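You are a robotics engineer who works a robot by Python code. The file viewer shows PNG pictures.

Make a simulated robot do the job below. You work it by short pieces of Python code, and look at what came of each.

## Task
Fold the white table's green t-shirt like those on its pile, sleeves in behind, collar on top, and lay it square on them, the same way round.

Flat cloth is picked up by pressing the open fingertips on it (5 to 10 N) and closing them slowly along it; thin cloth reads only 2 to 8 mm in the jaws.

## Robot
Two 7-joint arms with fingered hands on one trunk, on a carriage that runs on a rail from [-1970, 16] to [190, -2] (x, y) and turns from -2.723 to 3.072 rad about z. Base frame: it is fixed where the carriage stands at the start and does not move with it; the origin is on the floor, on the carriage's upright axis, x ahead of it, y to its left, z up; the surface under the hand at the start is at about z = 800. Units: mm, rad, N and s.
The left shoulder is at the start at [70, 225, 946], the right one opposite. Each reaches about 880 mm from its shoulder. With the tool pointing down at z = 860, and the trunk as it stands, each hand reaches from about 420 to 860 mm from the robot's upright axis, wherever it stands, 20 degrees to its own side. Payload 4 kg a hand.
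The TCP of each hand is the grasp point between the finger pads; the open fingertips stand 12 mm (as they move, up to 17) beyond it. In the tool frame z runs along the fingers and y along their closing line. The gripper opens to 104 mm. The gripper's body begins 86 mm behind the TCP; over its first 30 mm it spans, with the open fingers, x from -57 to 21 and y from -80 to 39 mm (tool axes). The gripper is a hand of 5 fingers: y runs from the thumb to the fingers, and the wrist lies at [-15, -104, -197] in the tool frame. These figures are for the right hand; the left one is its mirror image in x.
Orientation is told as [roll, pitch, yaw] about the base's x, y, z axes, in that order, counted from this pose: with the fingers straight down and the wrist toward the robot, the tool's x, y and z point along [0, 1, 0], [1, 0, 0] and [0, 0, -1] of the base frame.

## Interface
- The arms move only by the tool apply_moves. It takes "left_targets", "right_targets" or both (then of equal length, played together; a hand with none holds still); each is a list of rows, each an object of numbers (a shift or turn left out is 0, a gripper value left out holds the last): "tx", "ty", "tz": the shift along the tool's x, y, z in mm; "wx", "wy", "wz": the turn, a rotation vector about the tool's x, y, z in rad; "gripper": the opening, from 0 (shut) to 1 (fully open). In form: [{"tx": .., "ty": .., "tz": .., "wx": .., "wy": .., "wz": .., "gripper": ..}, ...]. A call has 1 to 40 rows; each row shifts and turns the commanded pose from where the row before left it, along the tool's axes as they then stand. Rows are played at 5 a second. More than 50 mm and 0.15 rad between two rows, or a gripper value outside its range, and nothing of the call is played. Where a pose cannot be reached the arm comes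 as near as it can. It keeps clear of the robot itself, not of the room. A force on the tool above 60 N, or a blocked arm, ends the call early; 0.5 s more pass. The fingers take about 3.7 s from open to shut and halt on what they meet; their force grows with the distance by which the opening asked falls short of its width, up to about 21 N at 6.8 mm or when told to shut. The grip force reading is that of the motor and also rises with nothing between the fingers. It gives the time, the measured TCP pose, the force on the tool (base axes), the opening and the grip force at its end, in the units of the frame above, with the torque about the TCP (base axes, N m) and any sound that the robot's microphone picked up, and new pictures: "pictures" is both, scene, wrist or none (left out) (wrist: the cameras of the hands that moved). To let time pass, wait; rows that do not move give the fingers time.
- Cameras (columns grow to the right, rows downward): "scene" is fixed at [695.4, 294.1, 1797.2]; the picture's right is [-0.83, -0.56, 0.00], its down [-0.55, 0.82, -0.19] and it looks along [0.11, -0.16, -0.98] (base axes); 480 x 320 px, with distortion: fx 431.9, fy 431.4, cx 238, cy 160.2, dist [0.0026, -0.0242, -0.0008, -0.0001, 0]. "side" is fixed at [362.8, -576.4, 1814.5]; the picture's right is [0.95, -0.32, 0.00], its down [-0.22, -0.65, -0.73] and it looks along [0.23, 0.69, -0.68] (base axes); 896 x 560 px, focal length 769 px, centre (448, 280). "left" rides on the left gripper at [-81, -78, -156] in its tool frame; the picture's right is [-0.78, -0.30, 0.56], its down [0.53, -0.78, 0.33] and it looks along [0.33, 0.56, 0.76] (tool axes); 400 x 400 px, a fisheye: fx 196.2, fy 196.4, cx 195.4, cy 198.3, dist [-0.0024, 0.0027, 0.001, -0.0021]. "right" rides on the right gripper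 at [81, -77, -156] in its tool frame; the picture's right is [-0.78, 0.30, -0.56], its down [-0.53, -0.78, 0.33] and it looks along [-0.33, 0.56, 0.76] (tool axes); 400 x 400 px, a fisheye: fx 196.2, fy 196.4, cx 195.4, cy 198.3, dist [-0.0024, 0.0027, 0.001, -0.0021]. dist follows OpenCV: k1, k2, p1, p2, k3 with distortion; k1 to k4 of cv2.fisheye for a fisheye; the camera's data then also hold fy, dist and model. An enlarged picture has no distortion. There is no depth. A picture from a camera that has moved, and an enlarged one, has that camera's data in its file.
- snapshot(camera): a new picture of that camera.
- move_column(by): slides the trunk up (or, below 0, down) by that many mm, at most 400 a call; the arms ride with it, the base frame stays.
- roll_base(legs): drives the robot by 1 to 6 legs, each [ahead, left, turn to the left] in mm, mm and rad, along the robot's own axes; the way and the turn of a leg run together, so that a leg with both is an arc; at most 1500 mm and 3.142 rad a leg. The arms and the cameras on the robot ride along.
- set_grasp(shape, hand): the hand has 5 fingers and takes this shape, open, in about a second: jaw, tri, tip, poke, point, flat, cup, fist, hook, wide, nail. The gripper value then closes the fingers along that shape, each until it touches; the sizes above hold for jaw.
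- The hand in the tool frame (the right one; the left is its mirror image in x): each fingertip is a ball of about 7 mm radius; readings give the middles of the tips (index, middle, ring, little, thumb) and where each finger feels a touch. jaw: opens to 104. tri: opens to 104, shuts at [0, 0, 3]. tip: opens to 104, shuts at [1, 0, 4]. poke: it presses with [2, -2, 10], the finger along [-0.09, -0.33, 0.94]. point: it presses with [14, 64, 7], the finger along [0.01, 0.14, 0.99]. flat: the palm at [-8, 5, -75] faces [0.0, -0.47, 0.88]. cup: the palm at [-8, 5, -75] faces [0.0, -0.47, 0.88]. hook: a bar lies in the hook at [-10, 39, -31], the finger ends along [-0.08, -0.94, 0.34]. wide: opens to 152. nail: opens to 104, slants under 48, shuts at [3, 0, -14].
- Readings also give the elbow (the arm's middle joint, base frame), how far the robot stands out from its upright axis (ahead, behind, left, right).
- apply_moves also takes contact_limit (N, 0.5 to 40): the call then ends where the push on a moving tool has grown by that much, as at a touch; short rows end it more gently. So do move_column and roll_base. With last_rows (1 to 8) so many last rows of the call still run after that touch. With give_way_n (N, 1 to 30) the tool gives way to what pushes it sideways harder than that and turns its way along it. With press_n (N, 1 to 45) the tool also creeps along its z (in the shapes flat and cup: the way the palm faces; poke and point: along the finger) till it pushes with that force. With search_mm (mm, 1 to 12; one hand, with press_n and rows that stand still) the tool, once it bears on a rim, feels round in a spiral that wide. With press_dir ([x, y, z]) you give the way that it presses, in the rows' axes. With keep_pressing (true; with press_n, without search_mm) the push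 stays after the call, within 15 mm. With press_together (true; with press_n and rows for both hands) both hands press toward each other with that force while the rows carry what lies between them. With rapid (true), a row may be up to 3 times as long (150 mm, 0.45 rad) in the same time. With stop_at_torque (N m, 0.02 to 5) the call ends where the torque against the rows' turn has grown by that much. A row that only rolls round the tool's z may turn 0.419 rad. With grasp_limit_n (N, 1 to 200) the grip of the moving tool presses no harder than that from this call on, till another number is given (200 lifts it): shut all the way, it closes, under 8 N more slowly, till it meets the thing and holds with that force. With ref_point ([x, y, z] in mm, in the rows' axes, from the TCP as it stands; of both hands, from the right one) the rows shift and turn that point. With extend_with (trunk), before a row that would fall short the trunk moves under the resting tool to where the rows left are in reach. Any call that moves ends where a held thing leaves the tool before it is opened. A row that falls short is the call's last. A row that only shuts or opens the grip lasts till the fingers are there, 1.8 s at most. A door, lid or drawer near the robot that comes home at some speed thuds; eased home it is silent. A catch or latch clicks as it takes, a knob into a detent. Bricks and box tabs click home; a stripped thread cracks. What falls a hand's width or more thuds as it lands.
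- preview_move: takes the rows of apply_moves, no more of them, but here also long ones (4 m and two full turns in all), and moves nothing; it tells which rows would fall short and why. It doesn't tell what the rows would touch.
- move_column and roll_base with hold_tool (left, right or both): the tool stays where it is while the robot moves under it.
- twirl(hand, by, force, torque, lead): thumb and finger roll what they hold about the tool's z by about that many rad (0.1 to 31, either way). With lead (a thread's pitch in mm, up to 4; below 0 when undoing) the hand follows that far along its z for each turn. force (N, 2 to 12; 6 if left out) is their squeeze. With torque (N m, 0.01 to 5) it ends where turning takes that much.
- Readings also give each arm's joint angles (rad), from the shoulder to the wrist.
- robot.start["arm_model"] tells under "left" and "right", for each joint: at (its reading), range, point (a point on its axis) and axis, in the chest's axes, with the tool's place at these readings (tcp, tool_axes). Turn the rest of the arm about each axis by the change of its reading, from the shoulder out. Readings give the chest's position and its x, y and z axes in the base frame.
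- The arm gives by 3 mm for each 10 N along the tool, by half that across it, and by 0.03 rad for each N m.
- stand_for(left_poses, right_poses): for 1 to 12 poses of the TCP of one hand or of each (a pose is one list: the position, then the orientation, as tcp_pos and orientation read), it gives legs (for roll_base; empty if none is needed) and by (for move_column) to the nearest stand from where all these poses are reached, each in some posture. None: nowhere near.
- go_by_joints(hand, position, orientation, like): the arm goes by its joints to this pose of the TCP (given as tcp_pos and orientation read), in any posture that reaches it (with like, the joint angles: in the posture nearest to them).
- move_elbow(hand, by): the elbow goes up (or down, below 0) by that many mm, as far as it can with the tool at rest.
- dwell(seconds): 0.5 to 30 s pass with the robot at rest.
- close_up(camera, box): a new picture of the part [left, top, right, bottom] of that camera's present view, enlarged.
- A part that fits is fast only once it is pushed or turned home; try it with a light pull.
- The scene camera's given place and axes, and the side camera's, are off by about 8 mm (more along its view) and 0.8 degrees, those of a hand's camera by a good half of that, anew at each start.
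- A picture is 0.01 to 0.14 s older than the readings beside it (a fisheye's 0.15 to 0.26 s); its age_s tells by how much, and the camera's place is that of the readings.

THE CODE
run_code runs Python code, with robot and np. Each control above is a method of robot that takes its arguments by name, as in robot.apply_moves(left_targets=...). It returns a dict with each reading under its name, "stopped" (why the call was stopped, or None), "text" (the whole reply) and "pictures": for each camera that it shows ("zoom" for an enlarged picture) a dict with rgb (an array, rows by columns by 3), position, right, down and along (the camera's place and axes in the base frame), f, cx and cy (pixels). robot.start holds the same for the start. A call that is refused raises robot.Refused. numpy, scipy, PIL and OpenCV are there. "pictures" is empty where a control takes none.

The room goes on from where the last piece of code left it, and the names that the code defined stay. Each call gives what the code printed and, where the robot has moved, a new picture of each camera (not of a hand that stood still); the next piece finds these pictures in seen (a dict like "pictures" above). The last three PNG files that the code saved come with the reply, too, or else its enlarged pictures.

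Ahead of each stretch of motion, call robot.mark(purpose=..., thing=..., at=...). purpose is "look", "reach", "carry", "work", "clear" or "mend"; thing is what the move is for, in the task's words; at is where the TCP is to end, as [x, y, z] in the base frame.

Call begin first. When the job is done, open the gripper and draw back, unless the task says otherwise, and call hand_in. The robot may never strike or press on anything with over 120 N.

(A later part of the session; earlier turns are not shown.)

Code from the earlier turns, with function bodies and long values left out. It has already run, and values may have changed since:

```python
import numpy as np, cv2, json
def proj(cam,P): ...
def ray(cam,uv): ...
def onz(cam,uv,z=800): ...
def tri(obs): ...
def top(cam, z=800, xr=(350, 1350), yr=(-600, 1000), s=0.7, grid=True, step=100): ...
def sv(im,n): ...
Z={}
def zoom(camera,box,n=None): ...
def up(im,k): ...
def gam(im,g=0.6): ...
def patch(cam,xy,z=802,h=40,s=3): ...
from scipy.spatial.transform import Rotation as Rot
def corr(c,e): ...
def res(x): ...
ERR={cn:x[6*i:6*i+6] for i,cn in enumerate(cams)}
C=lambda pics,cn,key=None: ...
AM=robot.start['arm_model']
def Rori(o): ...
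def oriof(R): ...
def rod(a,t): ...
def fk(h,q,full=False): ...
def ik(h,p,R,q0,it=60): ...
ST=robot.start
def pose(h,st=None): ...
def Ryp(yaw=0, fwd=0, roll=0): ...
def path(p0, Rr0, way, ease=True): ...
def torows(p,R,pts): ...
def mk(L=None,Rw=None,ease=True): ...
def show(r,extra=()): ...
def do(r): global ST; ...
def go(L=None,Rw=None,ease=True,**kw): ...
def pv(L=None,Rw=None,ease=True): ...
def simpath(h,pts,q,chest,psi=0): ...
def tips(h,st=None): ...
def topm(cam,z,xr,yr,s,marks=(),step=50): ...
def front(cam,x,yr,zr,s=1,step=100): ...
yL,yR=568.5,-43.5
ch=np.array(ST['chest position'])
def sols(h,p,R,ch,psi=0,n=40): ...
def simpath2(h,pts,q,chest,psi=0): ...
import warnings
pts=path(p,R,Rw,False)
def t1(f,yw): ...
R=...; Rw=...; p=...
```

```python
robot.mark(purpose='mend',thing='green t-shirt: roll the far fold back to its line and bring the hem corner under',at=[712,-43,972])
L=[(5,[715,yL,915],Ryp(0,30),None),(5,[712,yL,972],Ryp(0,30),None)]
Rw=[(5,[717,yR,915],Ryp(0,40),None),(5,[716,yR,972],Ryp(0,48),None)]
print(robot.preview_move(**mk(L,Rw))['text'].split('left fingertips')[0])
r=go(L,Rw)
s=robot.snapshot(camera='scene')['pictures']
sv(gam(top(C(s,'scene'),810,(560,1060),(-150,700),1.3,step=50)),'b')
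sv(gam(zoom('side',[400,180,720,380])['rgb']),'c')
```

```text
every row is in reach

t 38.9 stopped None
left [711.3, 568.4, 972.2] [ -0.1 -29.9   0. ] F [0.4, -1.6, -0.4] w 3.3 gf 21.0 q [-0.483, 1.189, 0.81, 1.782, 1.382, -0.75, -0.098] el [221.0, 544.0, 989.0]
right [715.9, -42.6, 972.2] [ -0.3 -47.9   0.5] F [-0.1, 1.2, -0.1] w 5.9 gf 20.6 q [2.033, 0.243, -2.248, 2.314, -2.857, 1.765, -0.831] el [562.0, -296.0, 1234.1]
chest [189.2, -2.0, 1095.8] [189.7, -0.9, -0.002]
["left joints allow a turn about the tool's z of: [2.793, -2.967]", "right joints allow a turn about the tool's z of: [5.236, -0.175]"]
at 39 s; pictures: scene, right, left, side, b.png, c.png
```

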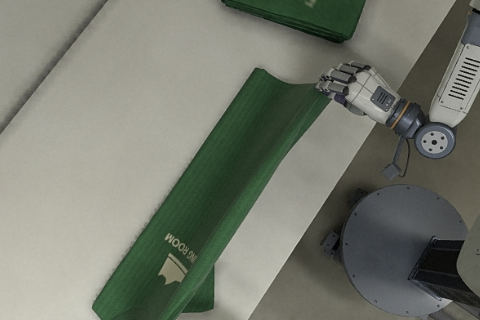

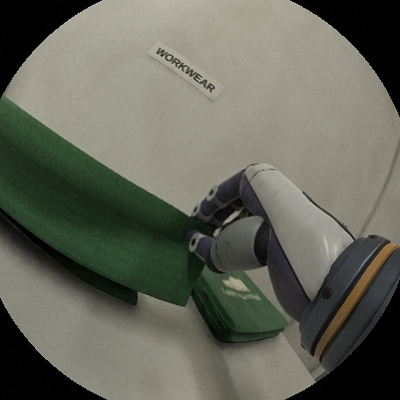

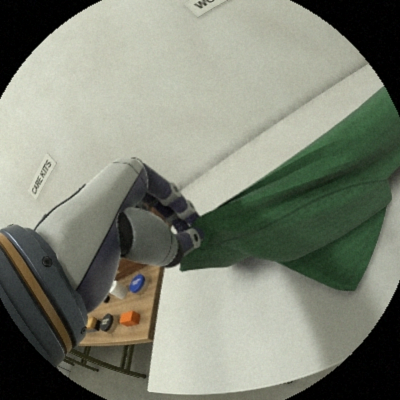

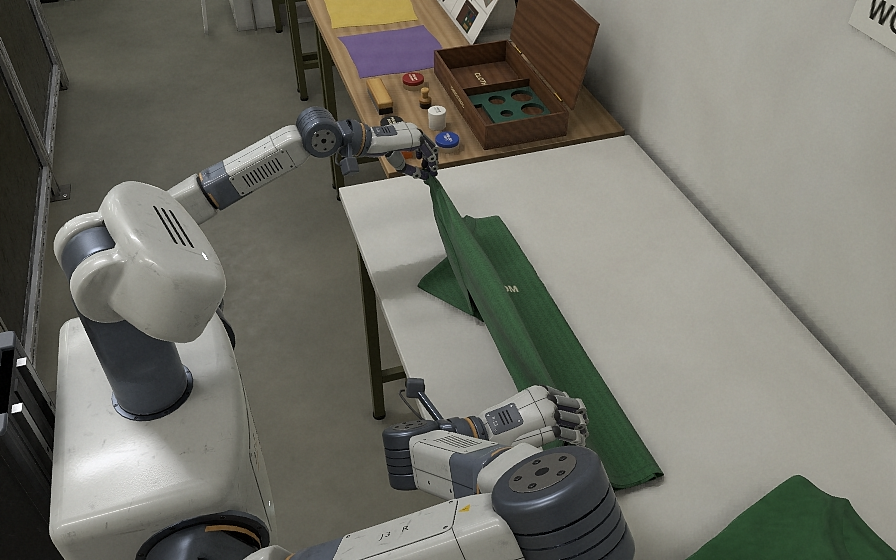

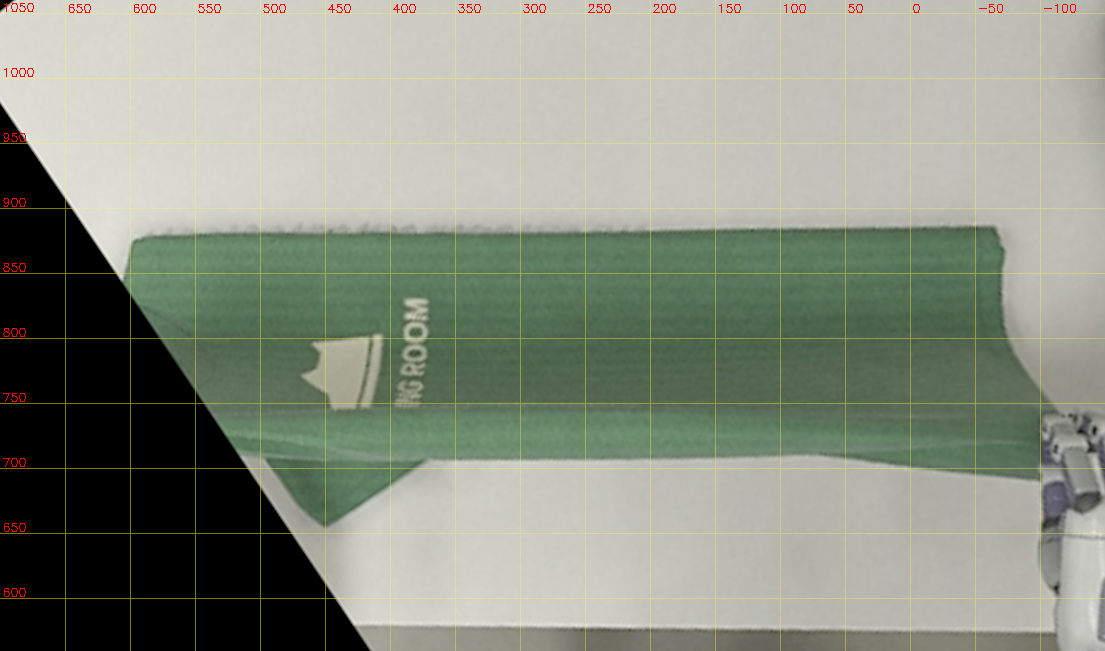

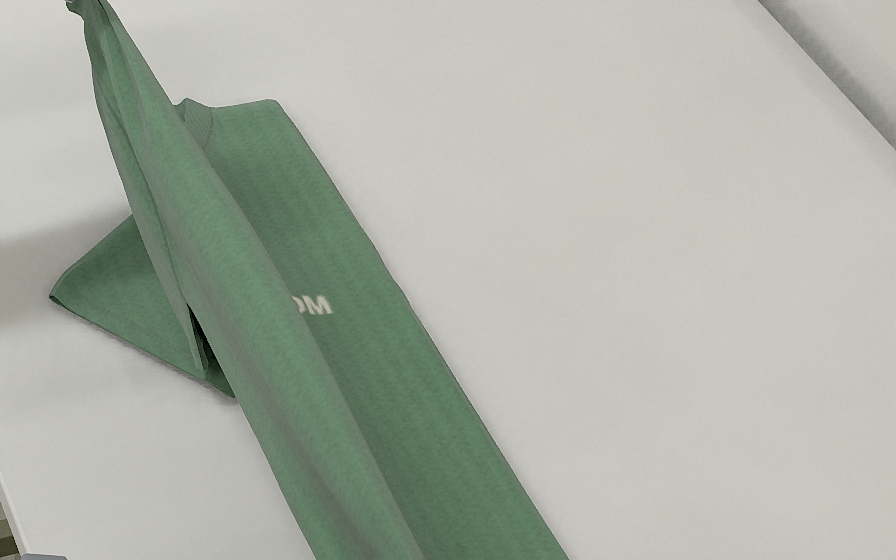

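```python
L=[(4,[688,yL,905],Ryp(0,32),None),(3,[668,yL,870],Ryp(0,34),None),(4,[644,yL,852],Ryp(0,35),None)]
Rw=[(4,[697,yR,905],Ryp(0,49),None),(3,[682,yR,868],Ryp(0,49),None),(4,[648,yR,852],Ryp(0,45),None)]
print(robot.preview_move(**mk(L,Rw))['text'].split('left fingertips')[0])
r=go(L,Rw)
s=robot.snapshot(camera='scene')['pictures']
sv(gam(top(C(s,'scene'),810,(560,1060),(-150,700),1.3,step=50)),'b')
a=zoom('right',[40,150,240,350]); b=zoom('left',[170,110,370,310])
sv(gam(np.hstack([up(a['rgb'],1.5),up(b['rgb'],1.5)])),'a')
```

```text
every row is in reach

t 42.1 stopped None
left [643.8, 568.9, 852.0] [  0.4 -35.    0. ] F [0.2, -1.3, 0.1] w 3.3 gf 21.0 q [-0.611, 0.815, 0.801, 1.852, 1.489, -0.565, -0.513] el [145.0, 481.0, 906.0]
right [648.4, -42.7, 852.1] [  0.2 -45.5  -0.4] F [0.2, 0.9, 0.0] w 5.9 gf 20.7 q [1.831, -0.099, -2.517, 2.307, -2.806, 2.012, -0.412] el [588.0, -184.0, 1167.0]
chest [188.9, -1.8, 1096.0] [189.7, -0.9, -0.002]
["left joints allow a turn about the tool's z of: [2.967, 0.0]", "right joints allow a turn about the tool's z of: [4.887, 0.0]"]
at 42 s; pictures: scene, right, left, side, b.png, a.png
```

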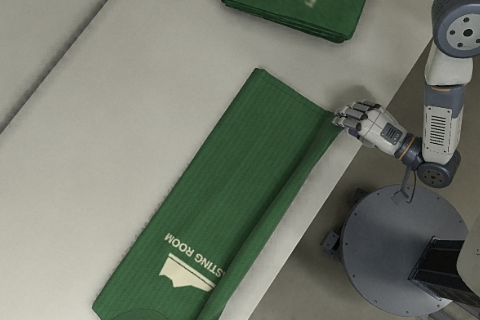

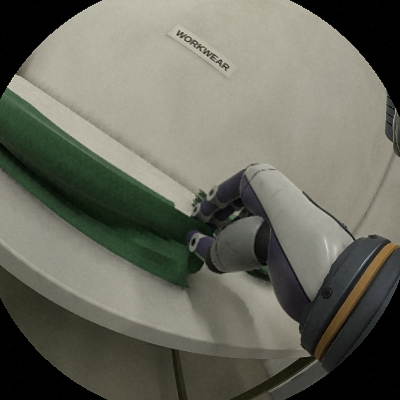

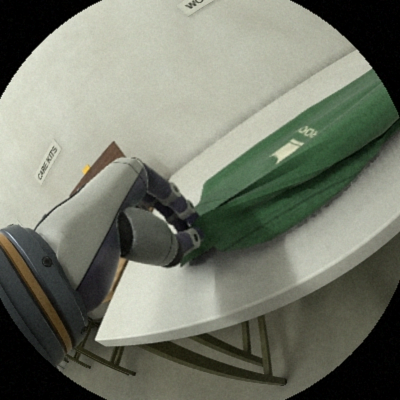

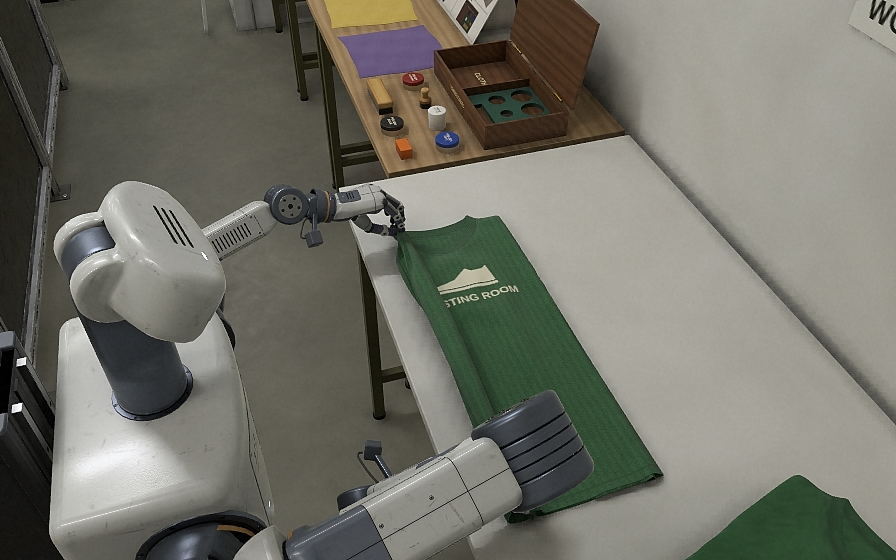

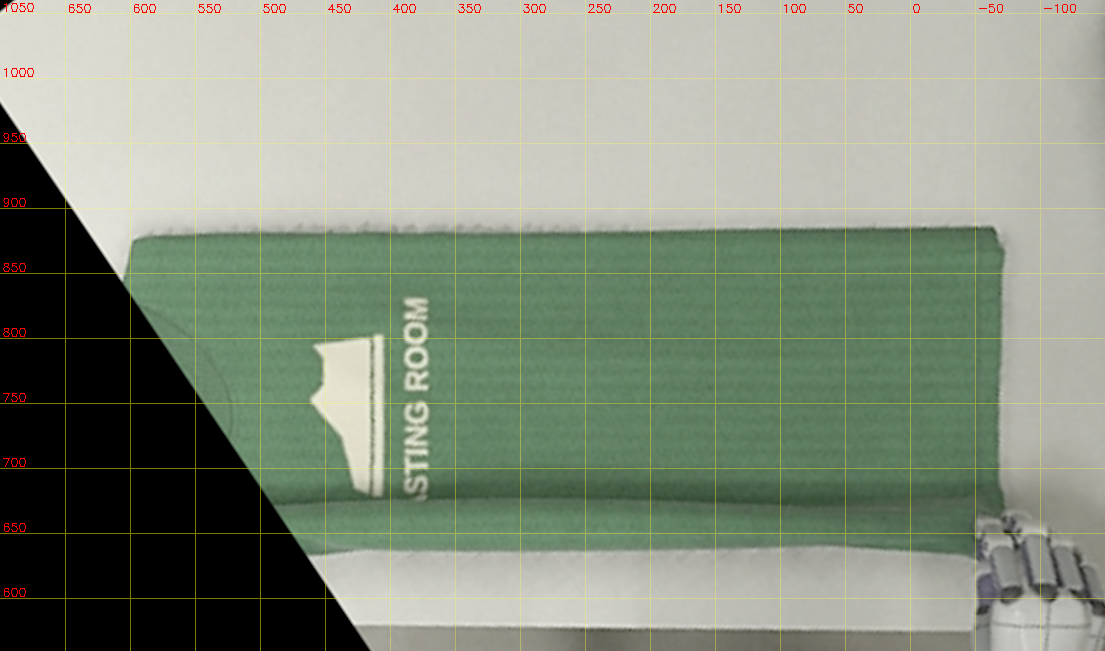

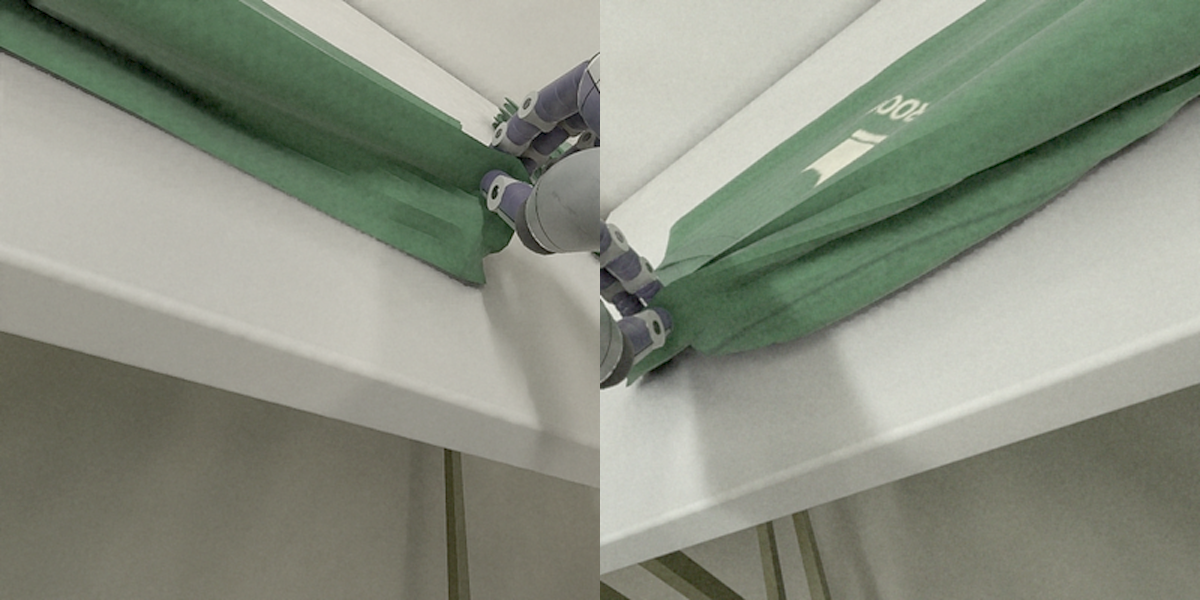

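```python
P7=dict(seen)
sv(gam(zoom('side',[480,460,630,554])['rgb'],0.5),'a')
zr=corr(zoom('right',[100,200,220,320]),ERR['right']); sv(gam(up(zr['rgb'],2),0.5),'b')
sv(gam(np.hstack([top(C(P7,'left'),802,(560,800),(250,650),1.6,step=50),top(C(P7,'right'),802,(560,800),(-120,280),1.6,step=50)]),0.5),'c')
```

```text
at 43 s; pictures: a.png, b.png, c.png
```

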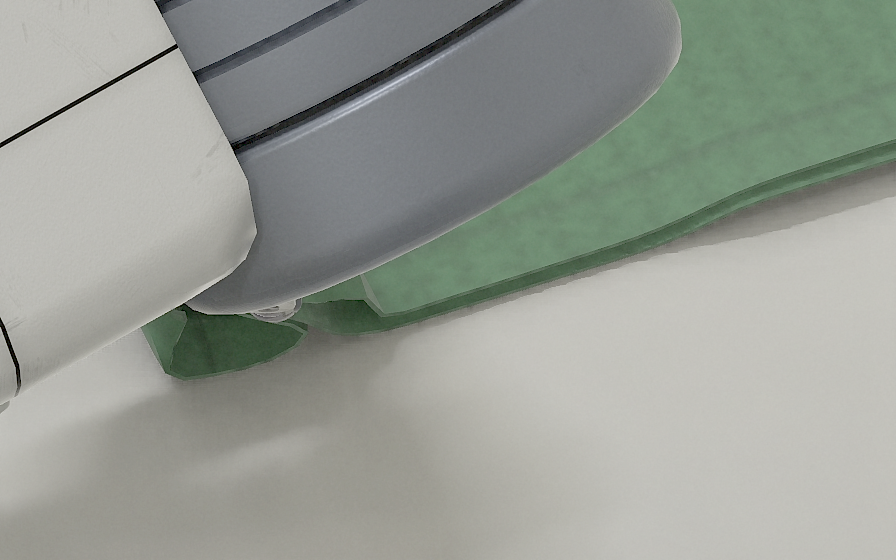

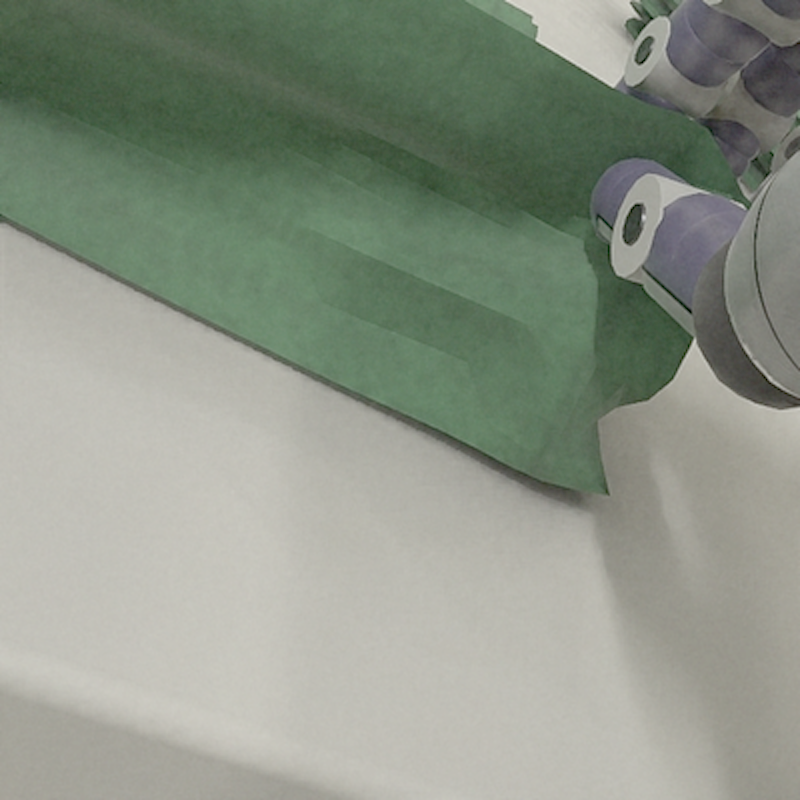

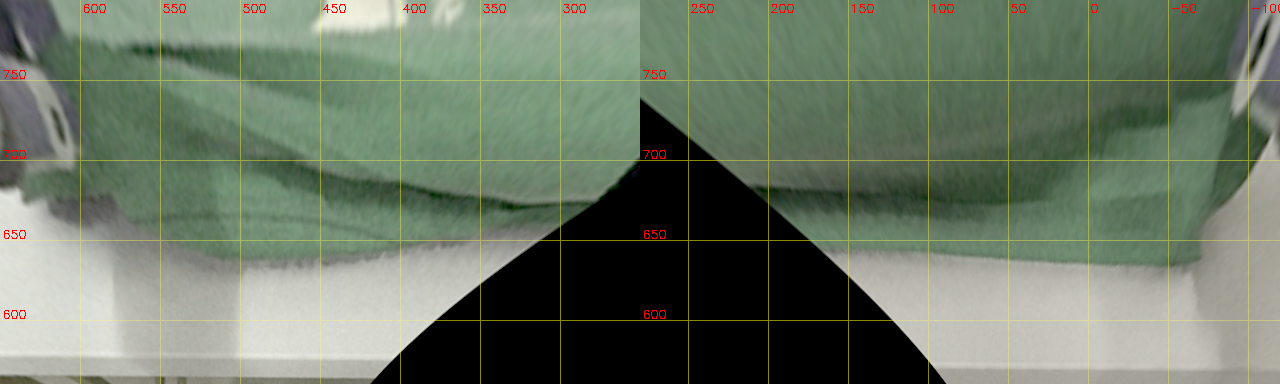

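```python
robot.mark(purpose='mend',thing='green t-shirt: lay it again farther out so the near flap can be swept under',at=[1000,-53,1080])
W=[(5,692,935,0,42),(4,762,1015,-2,45),(4,850,1066,-5,47),(4,930,1078,-8,48),(4,1000,1078,-10,48)]
L=[(n,[x,yL+dy,z],Ryp(0,f),None) for n,x,z,dy,f in W]; Rw=[(n,[x,yR+dy,z],Ryp(0,max(f,45)),None) for n,x,z,dy,f in W]
t=robot.preview_move(**mk(L,Rw))['text'].split('left fingertips')[0]; print(t)
if t.startswith('every'):
    r=go(L,Rw)
    s=robot.snapshot(camera='scene')['pictures']
    sv(gam(top(C(s,'scene'),804,(600,1100),(-150,700),1.3,step=50)),'b')
    sd=corr(zoom('side',[420,100,780,325]),ERR['side']); sv(gam(sd['rgb']),'c')
```

```text
every row is in reach

t 47.7 stopped None
left [1000.0, 559.4, 1078.6] [ -0.3 -48.2   0.4] F [0.2, -1.5, -0.6] w 3.3 gf 21.4 q [1.236, 0.749, -0.318, 0.726, 1.311, -0.599, -0.67] el [507.0, 448.0, 1030.0]
right [1000.6, -53.6, 1076.8] [ -0.3 -47.6   0.2] F [-0.3, 1.3, -0.4] w 5.9 gf 20.7 q [1.995, 0.22, -2.171, 1.29, -2.731, 0.855, -1.234] el [568.0, -287.0, 1223.0]
chest [189.0, -1.9, 1095.3] [189.7, -0.9, -0.002]
["left joints allow a turn about the tool's z of: [0.349, 0.0]", "right joints allow a turn about the tool's z of: [1.571, -1.396]"]
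at 48 s; pictures: scene, right, left, side, b.png, c.png
```

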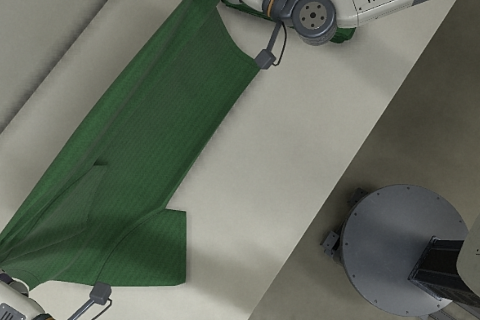

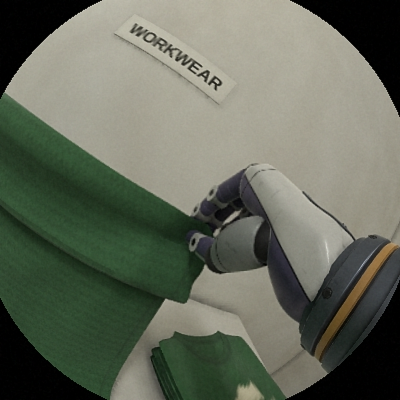

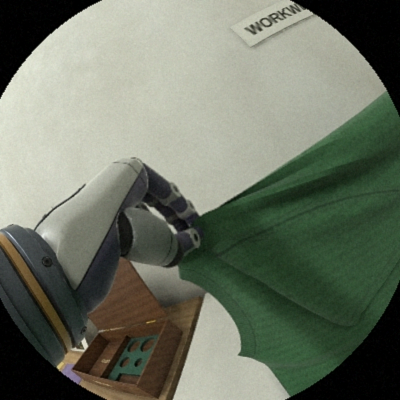

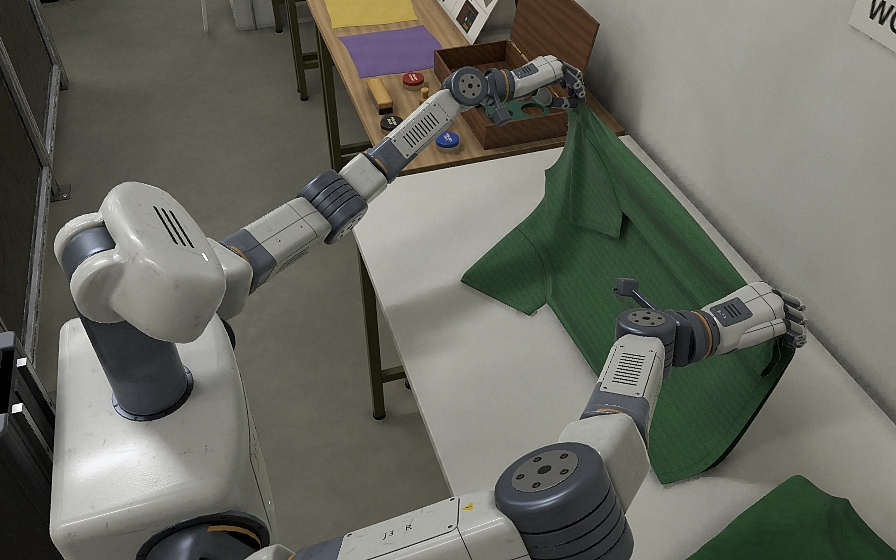

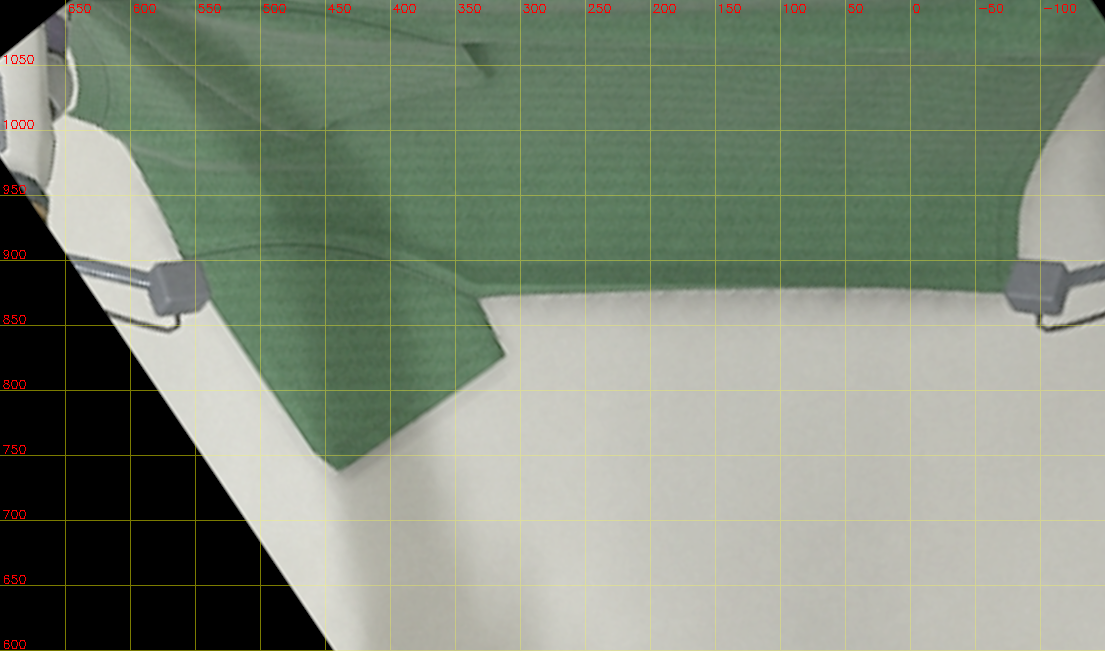

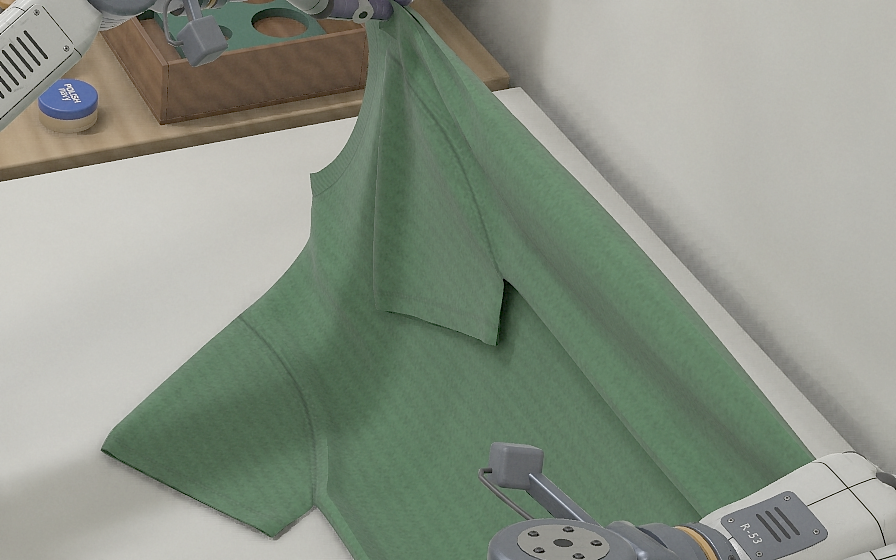

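```python
P8=dict(seen)
Z['rp8']=corr(zoom('right',[140,300,290,400]),ERR['right'])
yL,yR=558.5,-53.5
robot.mark(purpose='work',thing='green t-shirt: lay the front over the folded sides',at=[632,-53,826])
W=[(3,972,1030,48),(3,925,998,48),(3,865,977,48),(4,808,968,48)]
L=[(n,[x,yL,z],Ryp(0,f-4),None) for n,x,z,f in W]; Rw=[(n,[x,yR,z],Ryp(0,f),None) for n,x,z,f in W]
t=robot.preview_move(**mk(L,Rw))['text'].split('left fingertips')[0]; print(t)
if t.startswith('every'):
    r=go(L,Rw)
    s=robot.snapshot(camera='scene')['pictures']
    sv(gam(top(C(s,'scene'),810,(600,1100),(-150,700),1.3,step=50)),'b')
    sd=corr(zoom('side',[420,140,780,365]),ERR['side']); sv(gam(sd['rgb']),'c')
```

```text
every row is in reach

t 51.6 stopped None
left [808.1, 558.7, 968.8] [  0. -44.   0.] F [0.1, -1.8, -0.4] w 3.3 gf 21.5 q [-0.012, 1.241, 0.187, 1.599, 1.332, -0.332, -0.089] el [280.0, 545.0, 989.0]
right [808.7, -53.1, 967.3] [  0.1 -48.   -0.1] F [0.2, 1.4, -0.1] w 5.9 gf 21.6 q [2.135, 0.173, -2.449, 2.049, -2.855, 1.435, -0.698] el [551.0, -275.0, 1263.0]
chest [189.2, -2.1, 1096.0] [189.7, -0.9, -0.002]
["left joints allow a turn about the tool's z of: [0.0, 0.0]", "right joints allow a turn about the tool's z of: [5.411, 0.0]"]
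at 52 s; pictures: scene, right, left, side, b.png, c.png
```

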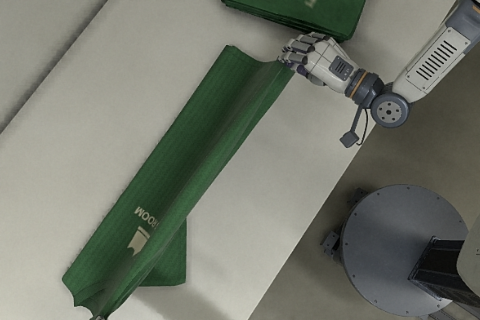

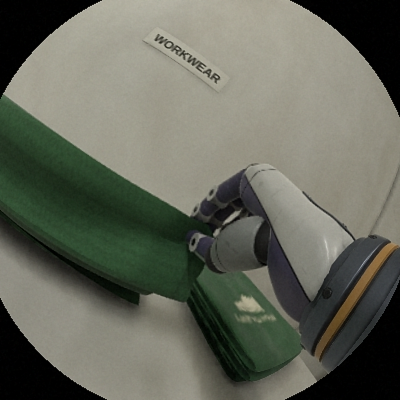

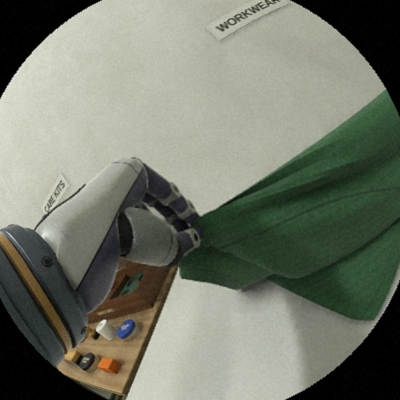

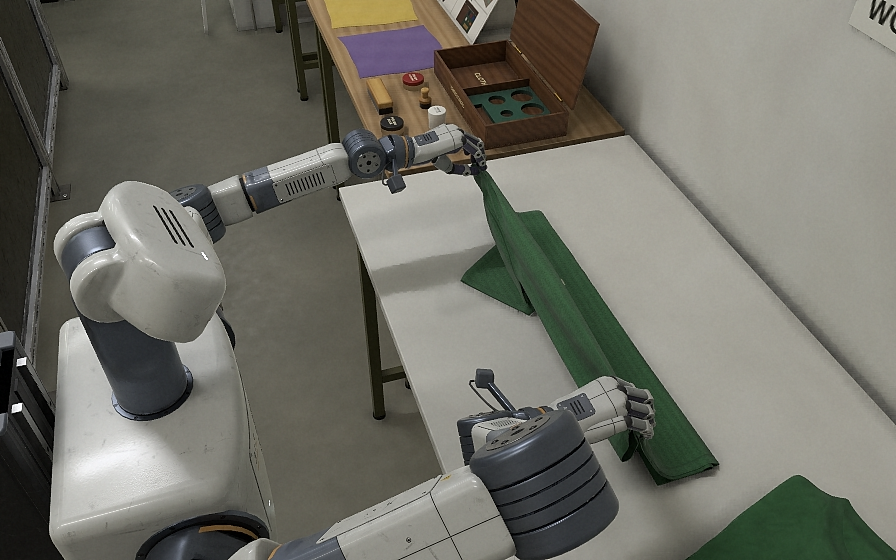

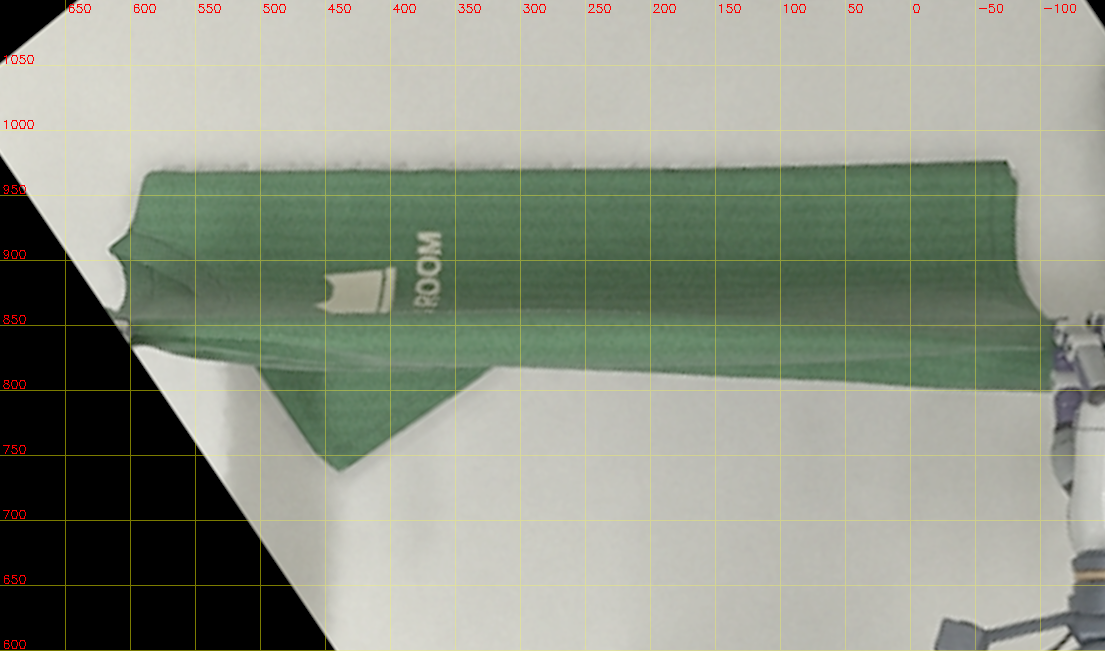

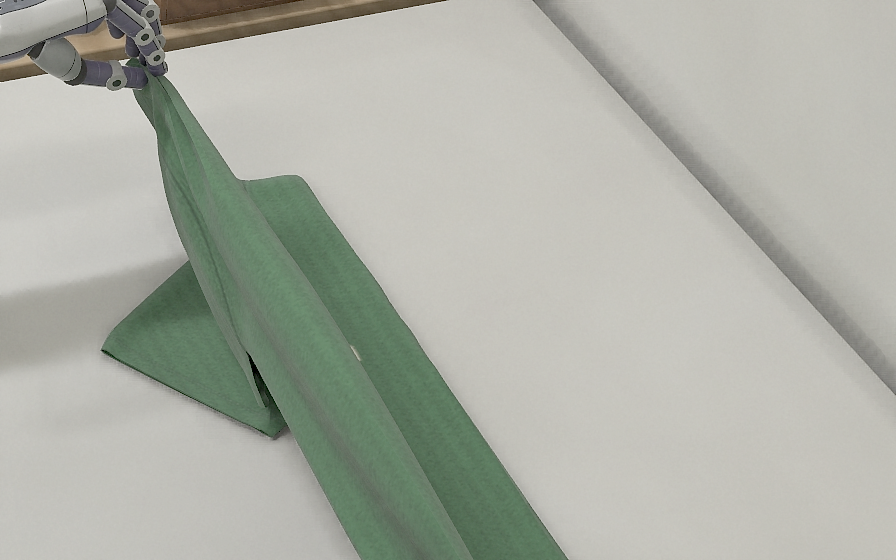

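```python
W=[(2,786,932,50),(2,760,907,51),(3,712,886,50),(4,660,864,46)]
L=[(n,[x,yL,z],Ryp(0,f-8),None) for n,x,z,f in W]; Rw=[(n,[x,yR,z],Ryp(0,f),None) for n,x,z,f in W]
t=robot.preview_move(**mk(L,Rw))['text'].split('left fingertips')[0]; print(t)
if t.startswith('every'):
    r=go(L,Rw)
    s=robot.snapshot(camera='scene')['pictures']
    sv(gam(top(C(s,'scene'),810,(560,1060),(-150,700),1.3,step=50)),'b')
    a=zoom('right',[40,150,240,350]); b=zoom('left',[170,110,370,310])
    sv(gam(np.hstack([up(a['rgb'],1.5),up(b['rgb'],1.5)]),0.5),'a')
```

```text
right hand would fall short: row 4 (row 4: joint 3, 5 at its end (1 is at the shoulder); short by 20.0 mm and 0.017 rad; another posture of the arm reaches the last pose; with extend_with the robot looks for a place from which the rows are in reach)
at 52 s; pictures: scene, side
```

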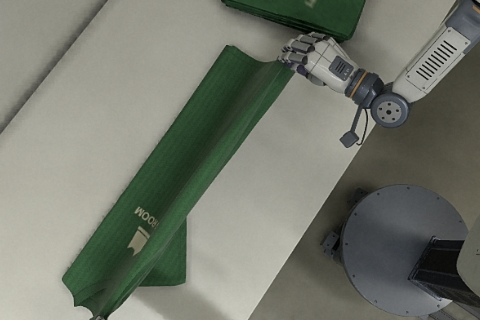

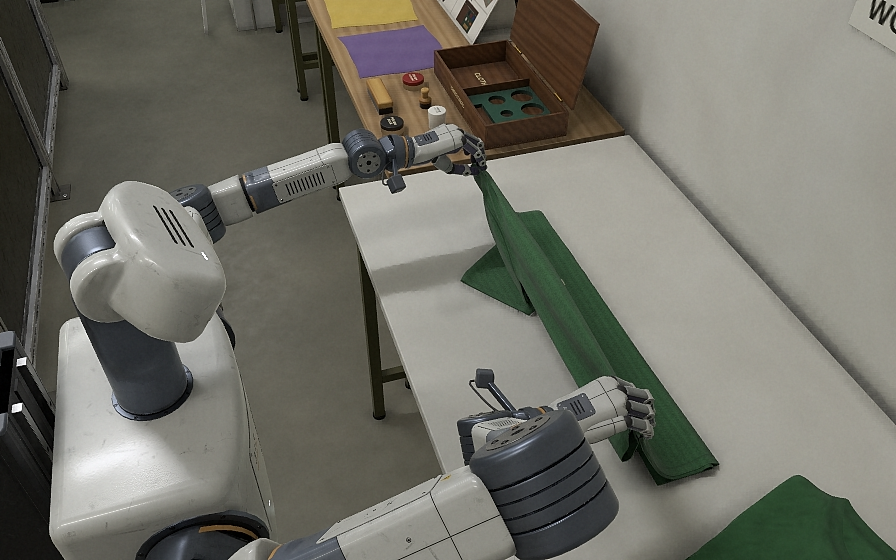

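```python
for fs in ((47,48,49,46),(46,46,48,46),(45,45,47,45),(44,44,45,45)):
    W=[(2,786,932,fs[0]),(2,760,907,fs[1]),(3,712,886,fs[2]),(4,660,864,fs[3])]
    L=[(n,[x,yL,z],Ryp(0,42),None) for n,x,z,f in W]; Rw=[(n,[x,yR,z],Ryp(0,f),None) for n,x,z,f in W]
    t=robot.preview_move(**mk(L,Rw))['text'].split('left fingertips')[0]; print(fs,t)
    if t.startswith('every'): break
if t.startswith('every'):
    r=go(L,Rw)
    s=robot.snapshot(camera='scene')['pictures']
    sv(gam(top(C(s,'scene'),810,(560,1060),(-150,700),1.3,step=50)),'b')
    a=zoom('right',[40,150,240,350]); b=zoom('left',[170,110,370,310])
    sv(gam(np.hstack([up(a['rgb'],1.5),up(b['rgb'],1.5)]),0.5),'a')
```

```text
(47, 48, 49, 46) every row is in reach

t 54.9 stopped None
left [660.2, 559.2, 863.9] [  0.1 -42.   -0.2] F [0.6, -1.8, -0.2] w 3.3 gf 20.4 q [-0.618, 0.824, 0.752, 1.854, 1.628, -0.412, -0.639] el [145.0, 482.0, 906.0]
right [660.8, -53.2, 863.8] [  0.  -46.5  -0.1] F [0.0, 1.3, 0.1] w 5.9 gf 21.5 q [1.866, -0.044, -2.524, 2.323, -2.854, 1.988, -0.447] el [587.0, -203.0, 1178.0]
chest [189.1, -2.0, 1094.8] [189.7, -0.9, -0.002]
["left joints allow a turn about the tool's z of: [2.967, 0.0]", "right joints allow a turn about the tool's z of: [5.061, 0.0]"]
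at 55 s; pictures: scene, right, left, side, b.png, a.png
```

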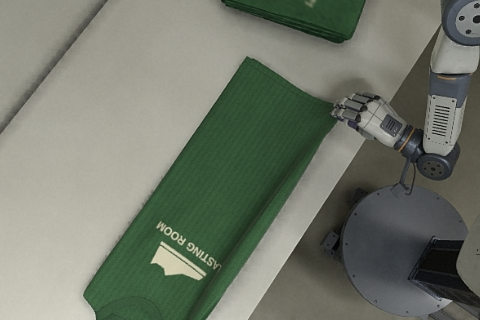

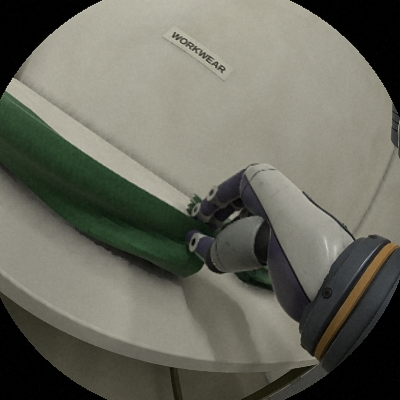

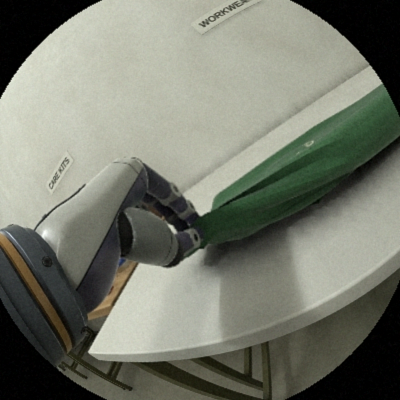

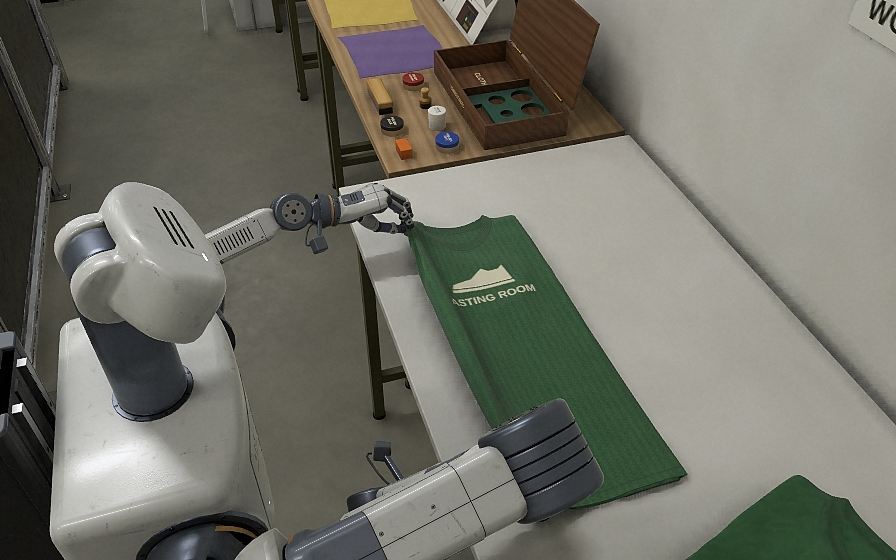

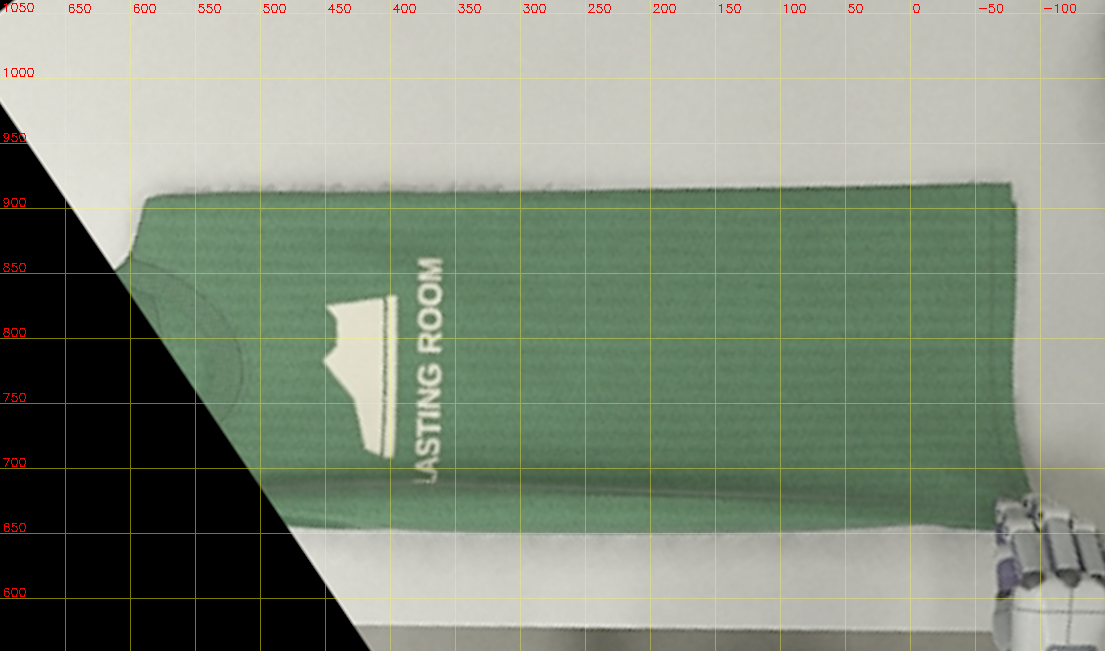

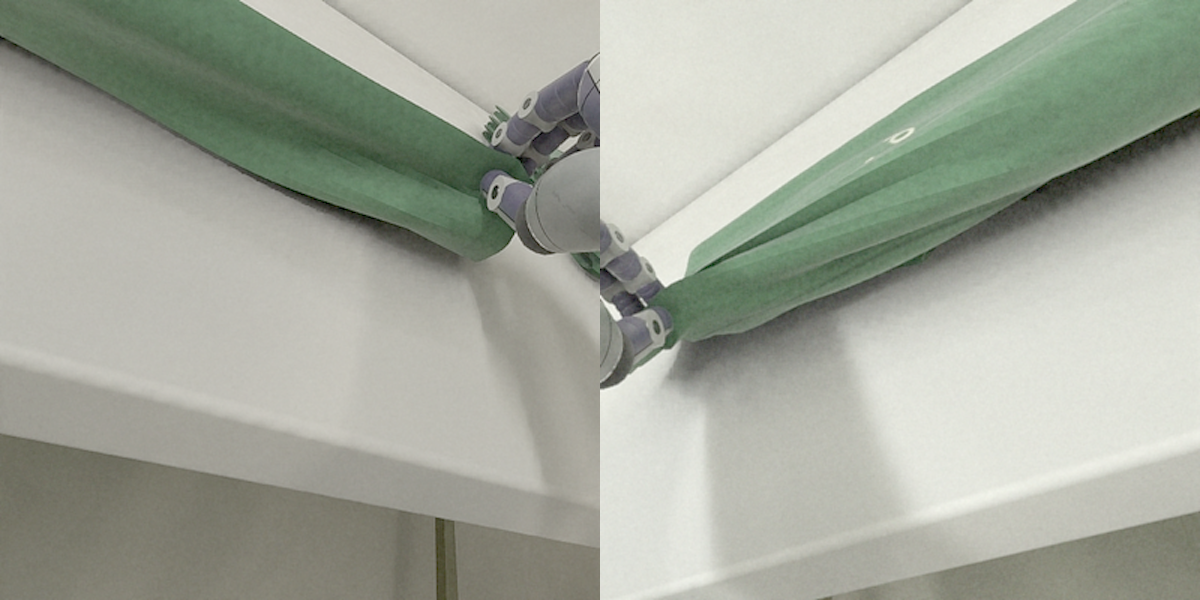

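```python
W=[(3,643,843,41),(3,629,825,35)]
L=[(n,[x,yL,z],Ryp(0,f),None) for n,x,z,f in W]; Rw=[(n,[x+2,yR,z],Ryp(0,f),None) for n,x,z,f in W]
t=robot.preview_move(**mk(L,Rw))['text'].split('left fingertips')[0]; print(t)
if t.startswith('every'):
    r=go(L,Rw)
    s=robot.snapshot(camera='scene')['pictures']
    sv(gam(top(C(s,'scene'),810,(560,1060),(-150,700),1.3,step=50)),'b')
    a=zoom('right',[40,150,240,350]); b=zoom('left',[170,110,370,310])
    sv(gam(np.hstack([up(a['rgb'],1.5),up(b['rgb'],1.5)]),0.5),'a')
```

```text
every row is in reach

t 57.0 stopped None
left [629.3, 558.1, 824.7] [ -0.3 -35.    0. ] F [0.4, -1.1, 0.1] w 3.3 gf 20.9 q [-0.712, 0.806, 0.771, 1.866, 1.59, -0.459, -0.604] el [125.0, 478.0, 915.0]
right [630.5, -53.8, 824.6] [  0.  -34.7  -0.1] F [0.2, 1.3, 0.3] w 5.9 gf 20.6 q [1.806, 0.014, -2.47, 2.358, -2.803, 1.88, -0.492] el [592.0, -221.0, 1159.0]
chest [189.1, -2.1, 1095.0] [189.7, -0.9, -0.002]
["left joints allow a turn about the tool's z of: [3.142, 0.0]", "right joints allow a turn about the tool's z of: [5.236, 0.0]"]
at 57 s; pictures: scene, right, left, side, b.png, a.png
```

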